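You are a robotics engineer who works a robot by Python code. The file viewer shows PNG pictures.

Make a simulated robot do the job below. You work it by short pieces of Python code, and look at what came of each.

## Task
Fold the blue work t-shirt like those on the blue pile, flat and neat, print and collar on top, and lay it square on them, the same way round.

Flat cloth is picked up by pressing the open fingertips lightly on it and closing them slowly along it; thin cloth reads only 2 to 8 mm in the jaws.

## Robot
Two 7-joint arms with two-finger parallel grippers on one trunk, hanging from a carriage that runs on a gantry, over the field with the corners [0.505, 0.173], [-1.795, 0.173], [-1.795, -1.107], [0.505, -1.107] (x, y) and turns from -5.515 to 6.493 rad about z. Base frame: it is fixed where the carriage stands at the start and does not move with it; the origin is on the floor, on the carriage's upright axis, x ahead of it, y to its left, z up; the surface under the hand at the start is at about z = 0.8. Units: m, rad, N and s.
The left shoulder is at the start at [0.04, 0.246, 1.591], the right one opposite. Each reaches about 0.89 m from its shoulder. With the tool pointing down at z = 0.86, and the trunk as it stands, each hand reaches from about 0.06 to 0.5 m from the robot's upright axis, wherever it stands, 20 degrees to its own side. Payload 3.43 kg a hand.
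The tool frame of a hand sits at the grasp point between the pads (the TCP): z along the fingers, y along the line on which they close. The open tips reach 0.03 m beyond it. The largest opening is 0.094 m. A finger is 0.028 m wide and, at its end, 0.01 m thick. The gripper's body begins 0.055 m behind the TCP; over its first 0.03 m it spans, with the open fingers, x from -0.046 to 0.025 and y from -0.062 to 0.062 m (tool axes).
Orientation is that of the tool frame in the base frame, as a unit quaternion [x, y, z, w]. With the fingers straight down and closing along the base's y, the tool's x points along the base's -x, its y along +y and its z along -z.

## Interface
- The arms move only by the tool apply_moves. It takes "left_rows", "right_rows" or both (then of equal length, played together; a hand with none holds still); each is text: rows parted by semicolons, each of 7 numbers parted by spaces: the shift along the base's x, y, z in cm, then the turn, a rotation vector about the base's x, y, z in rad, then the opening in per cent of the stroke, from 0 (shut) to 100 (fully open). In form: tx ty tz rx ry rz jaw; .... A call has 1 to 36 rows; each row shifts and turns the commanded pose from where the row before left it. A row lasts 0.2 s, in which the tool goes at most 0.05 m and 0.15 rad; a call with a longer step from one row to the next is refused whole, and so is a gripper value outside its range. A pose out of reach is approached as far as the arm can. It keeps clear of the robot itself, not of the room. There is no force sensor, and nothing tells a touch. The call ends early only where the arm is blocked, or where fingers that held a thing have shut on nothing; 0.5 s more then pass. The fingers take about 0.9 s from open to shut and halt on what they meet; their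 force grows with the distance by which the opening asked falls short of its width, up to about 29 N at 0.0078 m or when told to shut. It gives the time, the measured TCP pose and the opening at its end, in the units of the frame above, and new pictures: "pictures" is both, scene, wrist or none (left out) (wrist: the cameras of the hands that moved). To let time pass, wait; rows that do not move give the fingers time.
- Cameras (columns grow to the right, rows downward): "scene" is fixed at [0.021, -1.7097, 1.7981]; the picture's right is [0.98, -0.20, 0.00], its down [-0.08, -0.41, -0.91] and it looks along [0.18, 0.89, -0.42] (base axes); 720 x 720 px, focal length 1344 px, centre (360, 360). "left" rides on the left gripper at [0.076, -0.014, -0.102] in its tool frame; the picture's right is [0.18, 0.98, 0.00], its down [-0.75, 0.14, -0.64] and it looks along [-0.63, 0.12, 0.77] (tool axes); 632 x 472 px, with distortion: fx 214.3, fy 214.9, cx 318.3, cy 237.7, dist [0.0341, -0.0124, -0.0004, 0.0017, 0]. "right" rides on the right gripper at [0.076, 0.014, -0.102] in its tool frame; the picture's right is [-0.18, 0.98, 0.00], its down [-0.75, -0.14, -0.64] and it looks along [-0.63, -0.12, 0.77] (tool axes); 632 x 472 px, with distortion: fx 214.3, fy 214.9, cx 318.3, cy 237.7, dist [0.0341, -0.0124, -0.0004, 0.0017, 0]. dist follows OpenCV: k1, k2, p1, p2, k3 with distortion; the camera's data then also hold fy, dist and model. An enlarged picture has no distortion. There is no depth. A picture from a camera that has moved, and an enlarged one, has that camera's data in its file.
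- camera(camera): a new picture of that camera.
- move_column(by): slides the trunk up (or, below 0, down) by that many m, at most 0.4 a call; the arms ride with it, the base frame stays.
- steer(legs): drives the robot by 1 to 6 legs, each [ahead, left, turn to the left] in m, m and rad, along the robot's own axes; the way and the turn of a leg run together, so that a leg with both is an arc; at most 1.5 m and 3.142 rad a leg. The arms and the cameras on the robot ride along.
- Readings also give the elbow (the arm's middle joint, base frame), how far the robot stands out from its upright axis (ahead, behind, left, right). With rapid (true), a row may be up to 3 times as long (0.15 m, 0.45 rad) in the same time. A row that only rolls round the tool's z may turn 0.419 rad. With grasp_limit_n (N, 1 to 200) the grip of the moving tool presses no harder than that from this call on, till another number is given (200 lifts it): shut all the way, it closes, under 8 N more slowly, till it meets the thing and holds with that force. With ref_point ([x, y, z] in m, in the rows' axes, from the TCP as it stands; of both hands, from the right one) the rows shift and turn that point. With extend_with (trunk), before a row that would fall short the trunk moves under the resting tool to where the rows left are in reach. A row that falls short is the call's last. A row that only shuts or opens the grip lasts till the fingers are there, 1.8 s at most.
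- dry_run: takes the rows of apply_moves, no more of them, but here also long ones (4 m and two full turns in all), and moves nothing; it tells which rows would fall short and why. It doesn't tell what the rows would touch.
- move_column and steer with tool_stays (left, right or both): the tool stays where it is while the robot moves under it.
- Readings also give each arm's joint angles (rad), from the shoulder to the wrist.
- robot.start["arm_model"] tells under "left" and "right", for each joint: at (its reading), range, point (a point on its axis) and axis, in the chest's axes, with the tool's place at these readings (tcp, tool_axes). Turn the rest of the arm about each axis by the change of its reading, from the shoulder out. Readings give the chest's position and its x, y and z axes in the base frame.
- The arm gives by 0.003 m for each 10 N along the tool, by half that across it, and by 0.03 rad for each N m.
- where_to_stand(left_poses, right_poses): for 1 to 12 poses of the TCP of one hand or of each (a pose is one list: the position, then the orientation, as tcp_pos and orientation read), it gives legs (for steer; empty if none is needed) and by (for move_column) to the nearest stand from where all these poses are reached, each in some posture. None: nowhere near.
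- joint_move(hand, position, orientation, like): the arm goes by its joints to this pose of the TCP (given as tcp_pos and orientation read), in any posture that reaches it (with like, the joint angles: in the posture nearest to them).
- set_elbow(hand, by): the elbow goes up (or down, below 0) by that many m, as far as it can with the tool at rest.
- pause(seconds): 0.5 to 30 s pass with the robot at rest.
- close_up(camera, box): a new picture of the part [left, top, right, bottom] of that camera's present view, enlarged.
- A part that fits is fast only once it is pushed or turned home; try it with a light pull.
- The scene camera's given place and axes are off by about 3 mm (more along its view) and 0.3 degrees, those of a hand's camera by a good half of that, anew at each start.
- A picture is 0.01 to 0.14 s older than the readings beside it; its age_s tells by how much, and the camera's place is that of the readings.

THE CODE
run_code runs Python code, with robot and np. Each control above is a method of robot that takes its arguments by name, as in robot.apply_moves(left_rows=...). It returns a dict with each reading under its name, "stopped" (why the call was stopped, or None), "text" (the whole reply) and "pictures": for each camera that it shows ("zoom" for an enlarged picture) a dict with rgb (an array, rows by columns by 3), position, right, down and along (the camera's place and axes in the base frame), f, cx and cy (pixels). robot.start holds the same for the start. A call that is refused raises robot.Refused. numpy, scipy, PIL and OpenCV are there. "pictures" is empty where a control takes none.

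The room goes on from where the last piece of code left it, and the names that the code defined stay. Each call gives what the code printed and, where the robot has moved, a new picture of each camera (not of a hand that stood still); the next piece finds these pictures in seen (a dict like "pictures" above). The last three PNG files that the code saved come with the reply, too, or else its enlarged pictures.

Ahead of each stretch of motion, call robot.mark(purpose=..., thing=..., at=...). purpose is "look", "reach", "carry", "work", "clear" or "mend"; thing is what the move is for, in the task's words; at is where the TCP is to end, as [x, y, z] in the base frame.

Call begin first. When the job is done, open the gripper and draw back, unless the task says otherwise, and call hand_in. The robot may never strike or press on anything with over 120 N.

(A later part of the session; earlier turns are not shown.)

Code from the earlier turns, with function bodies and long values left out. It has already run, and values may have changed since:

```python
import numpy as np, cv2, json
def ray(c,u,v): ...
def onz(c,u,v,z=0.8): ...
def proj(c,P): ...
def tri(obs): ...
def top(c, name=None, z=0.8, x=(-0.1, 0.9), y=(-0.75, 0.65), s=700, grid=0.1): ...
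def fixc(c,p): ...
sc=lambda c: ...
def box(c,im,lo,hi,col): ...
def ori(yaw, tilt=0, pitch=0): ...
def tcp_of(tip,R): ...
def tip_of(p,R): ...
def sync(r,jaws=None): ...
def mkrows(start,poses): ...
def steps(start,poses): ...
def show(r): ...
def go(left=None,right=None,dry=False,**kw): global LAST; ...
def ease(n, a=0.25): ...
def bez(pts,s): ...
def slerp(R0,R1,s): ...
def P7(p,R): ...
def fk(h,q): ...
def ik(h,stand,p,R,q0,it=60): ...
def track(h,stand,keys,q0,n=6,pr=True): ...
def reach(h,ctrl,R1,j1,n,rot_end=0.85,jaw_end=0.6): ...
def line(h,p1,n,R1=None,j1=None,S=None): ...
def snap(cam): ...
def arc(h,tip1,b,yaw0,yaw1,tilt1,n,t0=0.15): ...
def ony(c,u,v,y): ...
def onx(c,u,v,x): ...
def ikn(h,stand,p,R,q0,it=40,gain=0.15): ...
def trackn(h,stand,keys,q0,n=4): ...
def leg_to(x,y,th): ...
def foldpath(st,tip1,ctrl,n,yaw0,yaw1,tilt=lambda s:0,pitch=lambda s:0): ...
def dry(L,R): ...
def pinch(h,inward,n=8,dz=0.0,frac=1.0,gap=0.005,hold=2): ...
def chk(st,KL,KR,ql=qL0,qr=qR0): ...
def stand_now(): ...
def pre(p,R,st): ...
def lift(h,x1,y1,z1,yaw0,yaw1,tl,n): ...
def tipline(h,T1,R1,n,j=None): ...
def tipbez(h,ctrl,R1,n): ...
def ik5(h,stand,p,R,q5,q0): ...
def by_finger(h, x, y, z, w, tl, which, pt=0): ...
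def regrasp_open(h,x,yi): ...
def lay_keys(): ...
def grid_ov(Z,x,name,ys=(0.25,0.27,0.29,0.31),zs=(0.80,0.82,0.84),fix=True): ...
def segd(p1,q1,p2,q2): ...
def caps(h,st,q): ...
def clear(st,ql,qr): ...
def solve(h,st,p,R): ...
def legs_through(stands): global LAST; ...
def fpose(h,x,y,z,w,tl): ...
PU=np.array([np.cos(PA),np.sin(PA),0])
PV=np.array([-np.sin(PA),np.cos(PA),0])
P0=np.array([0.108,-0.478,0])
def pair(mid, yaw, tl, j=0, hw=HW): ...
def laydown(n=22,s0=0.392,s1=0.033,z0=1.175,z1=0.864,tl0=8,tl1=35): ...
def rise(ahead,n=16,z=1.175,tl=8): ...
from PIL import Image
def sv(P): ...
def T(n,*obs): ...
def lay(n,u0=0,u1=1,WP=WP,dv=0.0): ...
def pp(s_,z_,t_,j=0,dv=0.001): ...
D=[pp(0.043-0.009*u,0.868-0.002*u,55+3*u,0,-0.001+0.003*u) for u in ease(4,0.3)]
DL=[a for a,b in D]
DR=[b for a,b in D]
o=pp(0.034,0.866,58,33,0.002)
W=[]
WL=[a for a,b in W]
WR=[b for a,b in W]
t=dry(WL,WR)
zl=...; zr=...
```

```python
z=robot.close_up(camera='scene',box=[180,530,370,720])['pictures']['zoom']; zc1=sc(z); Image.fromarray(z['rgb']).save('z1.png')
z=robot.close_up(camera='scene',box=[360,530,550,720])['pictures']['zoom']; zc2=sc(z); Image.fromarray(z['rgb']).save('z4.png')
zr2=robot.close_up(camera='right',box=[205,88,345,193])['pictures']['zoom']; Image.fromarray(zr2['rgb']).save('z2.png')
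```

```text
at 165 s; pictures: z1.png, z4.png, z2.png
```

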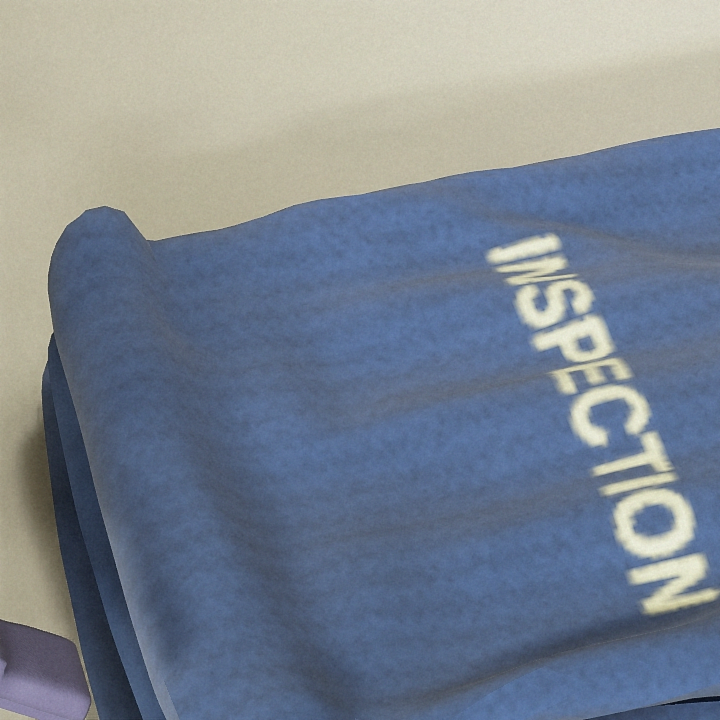

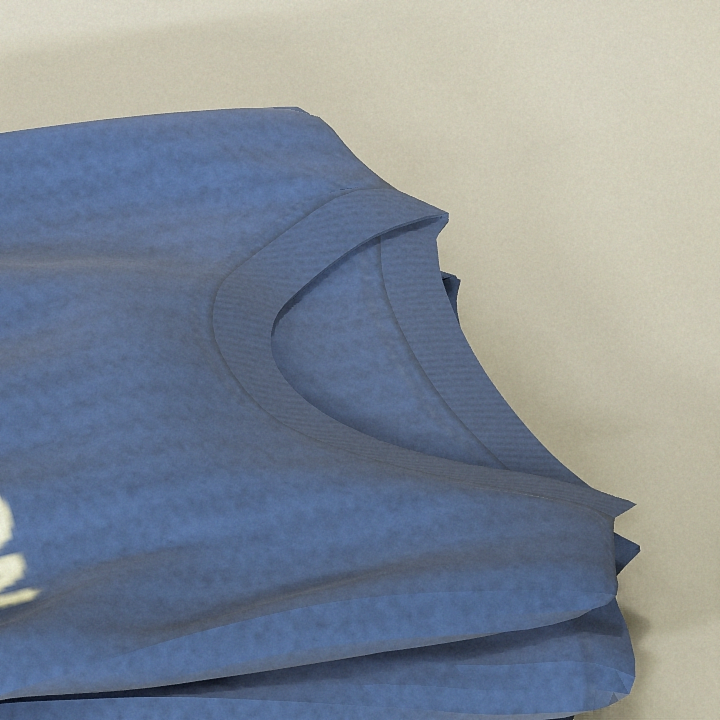

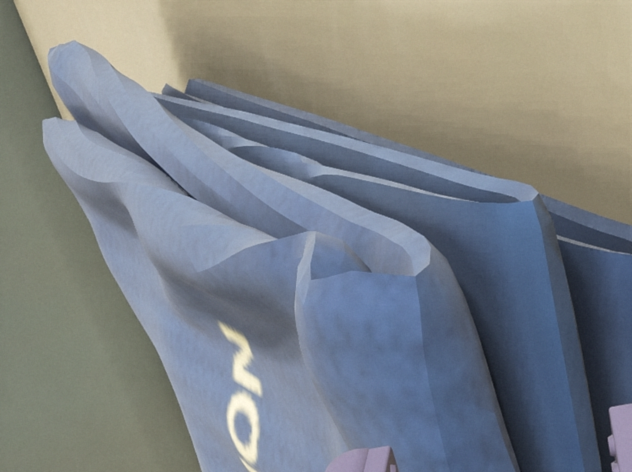

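```python
T('fold top far',(zc1,105,207),(zl,402,157))
T('fold top far b',(zc1,124,211),(zl,412,143))
T('fold rear far',(zc1,50,265),(zl,322,140))
T('shoulder near',(zc2,616,596),(zr2,45,121))
T('hem near',(zc2,625,700),(zr2,70,42))
T('shoulder far',(zc2,300,107),(zl,533,84))
T('N end',(zc1,645,612),(zr2,220,324))
T('I end',(zc1,488,256),(zl,436,210))
for zz in (0.845,0.85): print('collar',sv(onz(zc2,448,212,zz)),sv(onz(zc2,636,504,zz)))
print('pile collar',sv(onz(zc2,459,279,0.823)),sv(onz(zc2,641,547,0.822)))
for zz in (0.85,0.86,0.87,0.88): print(zz,'near fold rear',sv(onz(zr2,425,262,zz)),'near fold top',sv(onz(zr2,303,280,zz)),sv(onz(zr2,312,233,zz)))
print('pile near fold',sv(onz(zr2,537,195,0.835)))
print('hem far',[sv(onz(zl,526,56,zz)) for zz in (0.835,0.84,0.845)])
```

```text
fold top far [0.022 0.137 0.871] [0.0012 0.0012]
fold top far b [0.029 0.139 0.869] [0.0006 0.0006]
fold rear far [0.003 0.139 0.851] [0.0012 0.0012]
shoulder near [ 0.318 -0.136  0.859] [0.0001 0.0001]
hem near [ 0.312 -0.158  0.839] [0.0009 0.0009]
shoulder far [0.316 0.129 0.857] [0.0022 0.0022]
N end [ 0.134 -0.094  0.862] [0.0011 0.0011]
I end [0.135 0.087 0.863] [0.0013 0.0013]
collar [0.35  0.078 0.845] [ 0.348 -0.082  0.845]
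collar [0.347 0.071 0.85 ] [ 0.345 -0.088  0.85 ]
pile collar [0.351 0.071 0.823] [ 0.354 -0.074  0.822]
0.85 near fold rear [ 0.005 -0.131  0.85 ] near fold top [ 0.078 -0.114  0.85 ] [ 0.061 -0.128  0.85 ]
0.86 near fold rear [-0.018 -0.138  0.86 ] near fold top [ 0.045 -0.124  0.86 ] [ 0.031 -0.135  0.86 ]
0.87 near fold rear [-0.04  -0.145  0.87 ] near fold top [ 0.013 -0.133  0.87 ] [ 0.001 -0.143  0.87 ]
0.88 near fold rear [-0.063 -0.152  0.88 ] near fold top [-0.02  -0.142  0.88 ] [-0.03 -0.15  0.88]
pile near fold [-0.012 -0.14   0.835]
hem far [array([0.364, 0.138, 0.835]), array([0.334, 0.141, 0.84 ]), array([0.305, 0.144, 0.845])]
at 165 s; pictures: none, as the robot has not moved
```

```python
W=[]
for u in ease(9,0.3):
    s_,z_=bez([[-0.04,0.866],[-0.065,0.90],[-0.075,0.97],[-0.07,1.04]],u)
    W.append(pp(s_,z_,58-20*u,33+67*min(1,u*1.15),0.002))
WL=[a for a,b in W]; WR=[b for a,b in W]
t=dry(WL,WR); print(t)
if 'every row' in t:
    robot.mark(purpose='clear', thing='folded blue t-shirt on the blue pile', at=[float(x) for x in (WL[-1][0]+WR[-1][0])/2])
    r=go(WL,WR,pictures='none')
```

```text
every row is in reach
stopped: None clock 167.5
left [ 0.0098 -0.3742  1.063 ] err mm [-0.8  0.6 -0.6] rot err 0.004 open 0.0937 elbow [-0.278, -0.126, 1.32] q [-0.321, 0.494, -1.21, 1.92, 1.107, -0.695, -1.356]
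right [ 0.0285 -0.5922  1.0633] err mm [-0.3 -0.2 -0.3] rot err 0.006 open 0.0935 elbow [-0.117, -0.896, 1.317] q [0.033, 0.56, -1.66, 1.888, 1.342, -0.871, -1.182]
robot [-0.196, -0.5039, 0.085] chest [-0.1975, -0.501, 1.6201] out [0.28, 0.12, 0.45, 0.46]
at 167 s; pictures: scene, right, left
```

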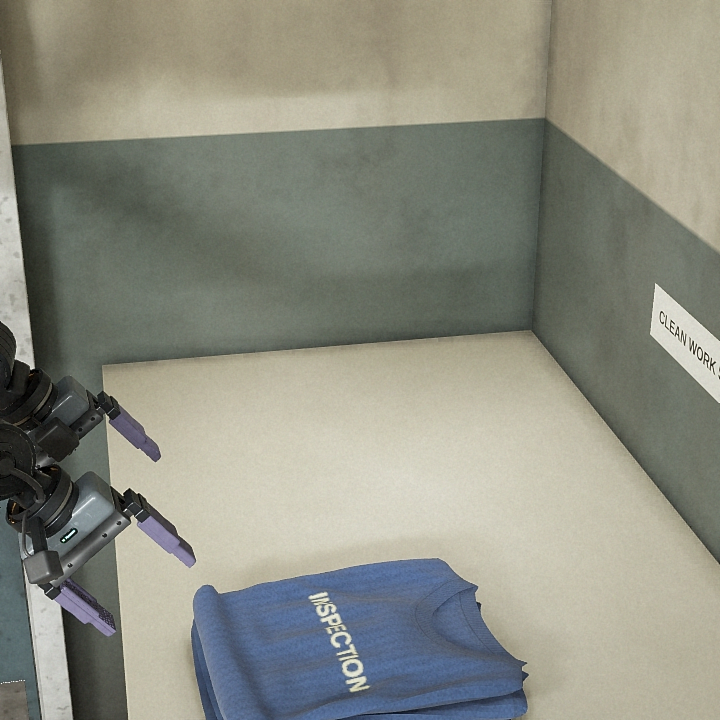

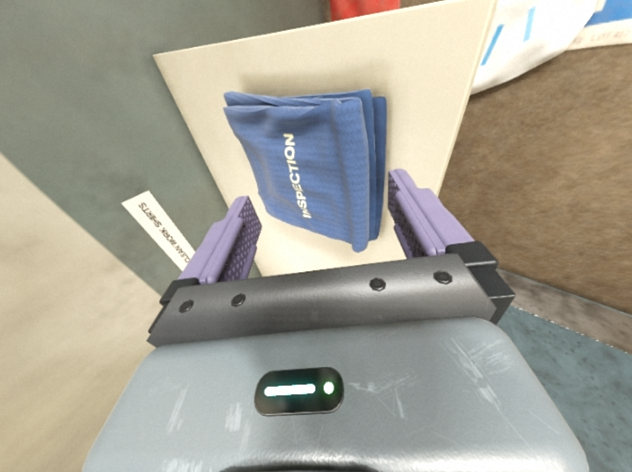

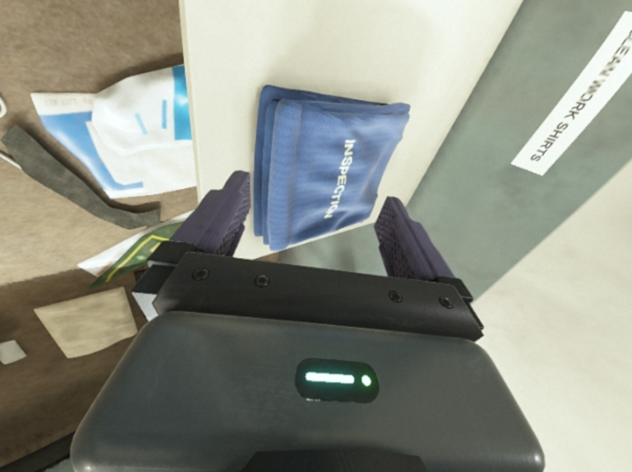

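```python
zr=robot.close_up(camera='right',box=[185,75,435,262])['pictures']['zoom']
zl=robot.close_up(camera='left',box=[210,72,460,259])['pictures']['zoom']
Image.fromarray(np.hstack([zr['rgb'],zl['rgb']])).save('z1.png')
ims=[]
out=np.array([(0,0.134),(0.317,0.135),(0.352,0.071),(0.355,-0.074),(0.318,-0.137),(-0.004,-0.139)])
for c in (zr,zl):
    im=top(c,None,z=0.857,x=(0.04,0.52),y=(-0.68,-0.26),s=1300,grid=0)
    pts=np.array([P0+PU*a+PV*b for a,b in out]); px=np.c_[(pts[:,0]-0.04)*1300,(-0.26-pts[:,1])*1300].astype(np.int32)
    cv2.polylines(im,[px],True,(255,0,0),1); ims.append(im)
Image.fromarray(np.hstack(ims)).save('z2.png')
```

```text
at 167 s; pictures: z1.png, z2.png
```

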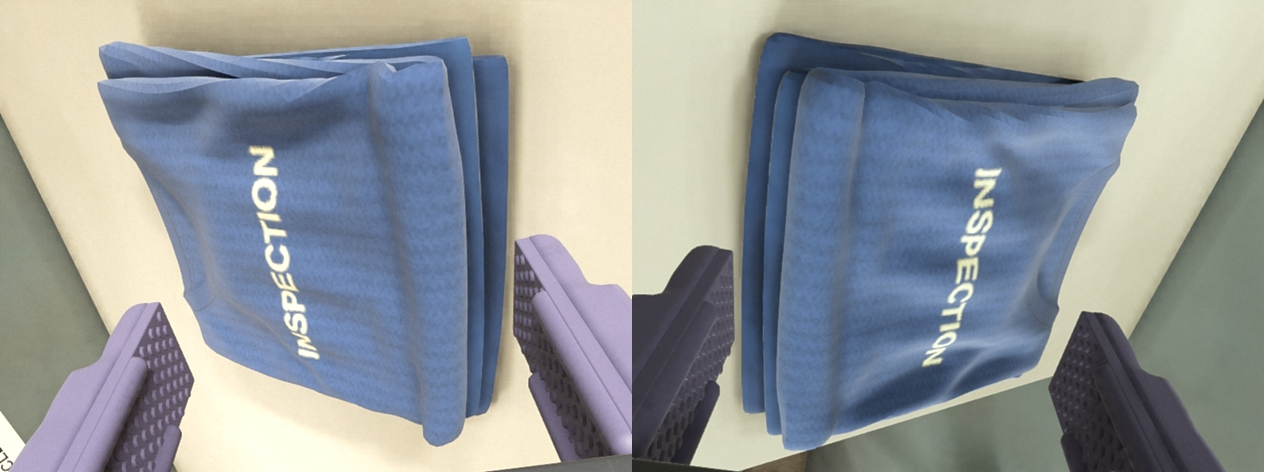

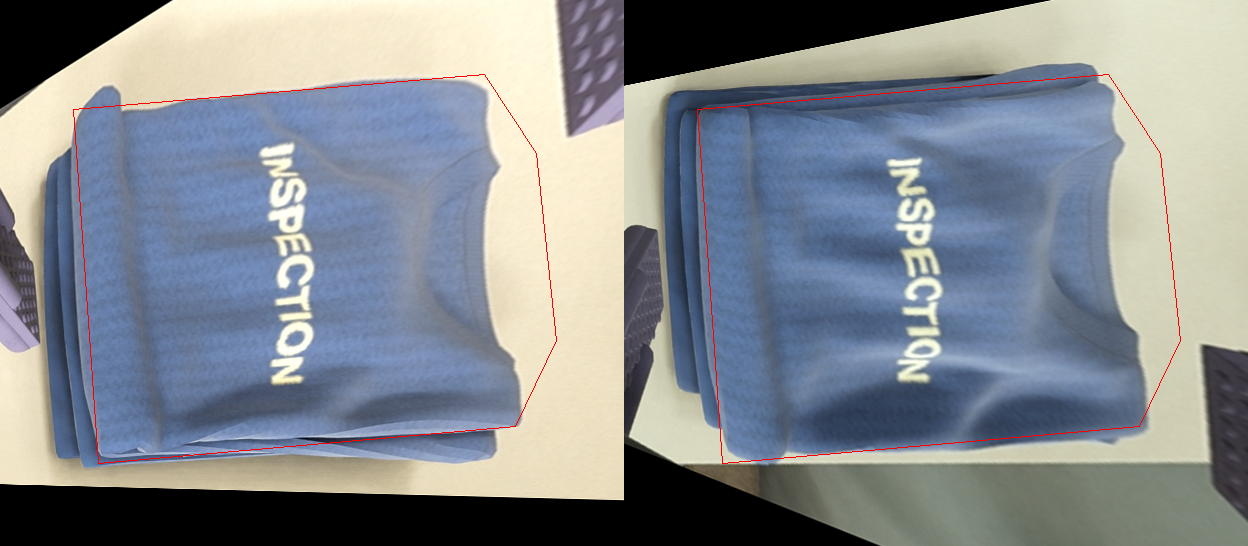

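Request:
hand_in()

```text
Handed in.
```

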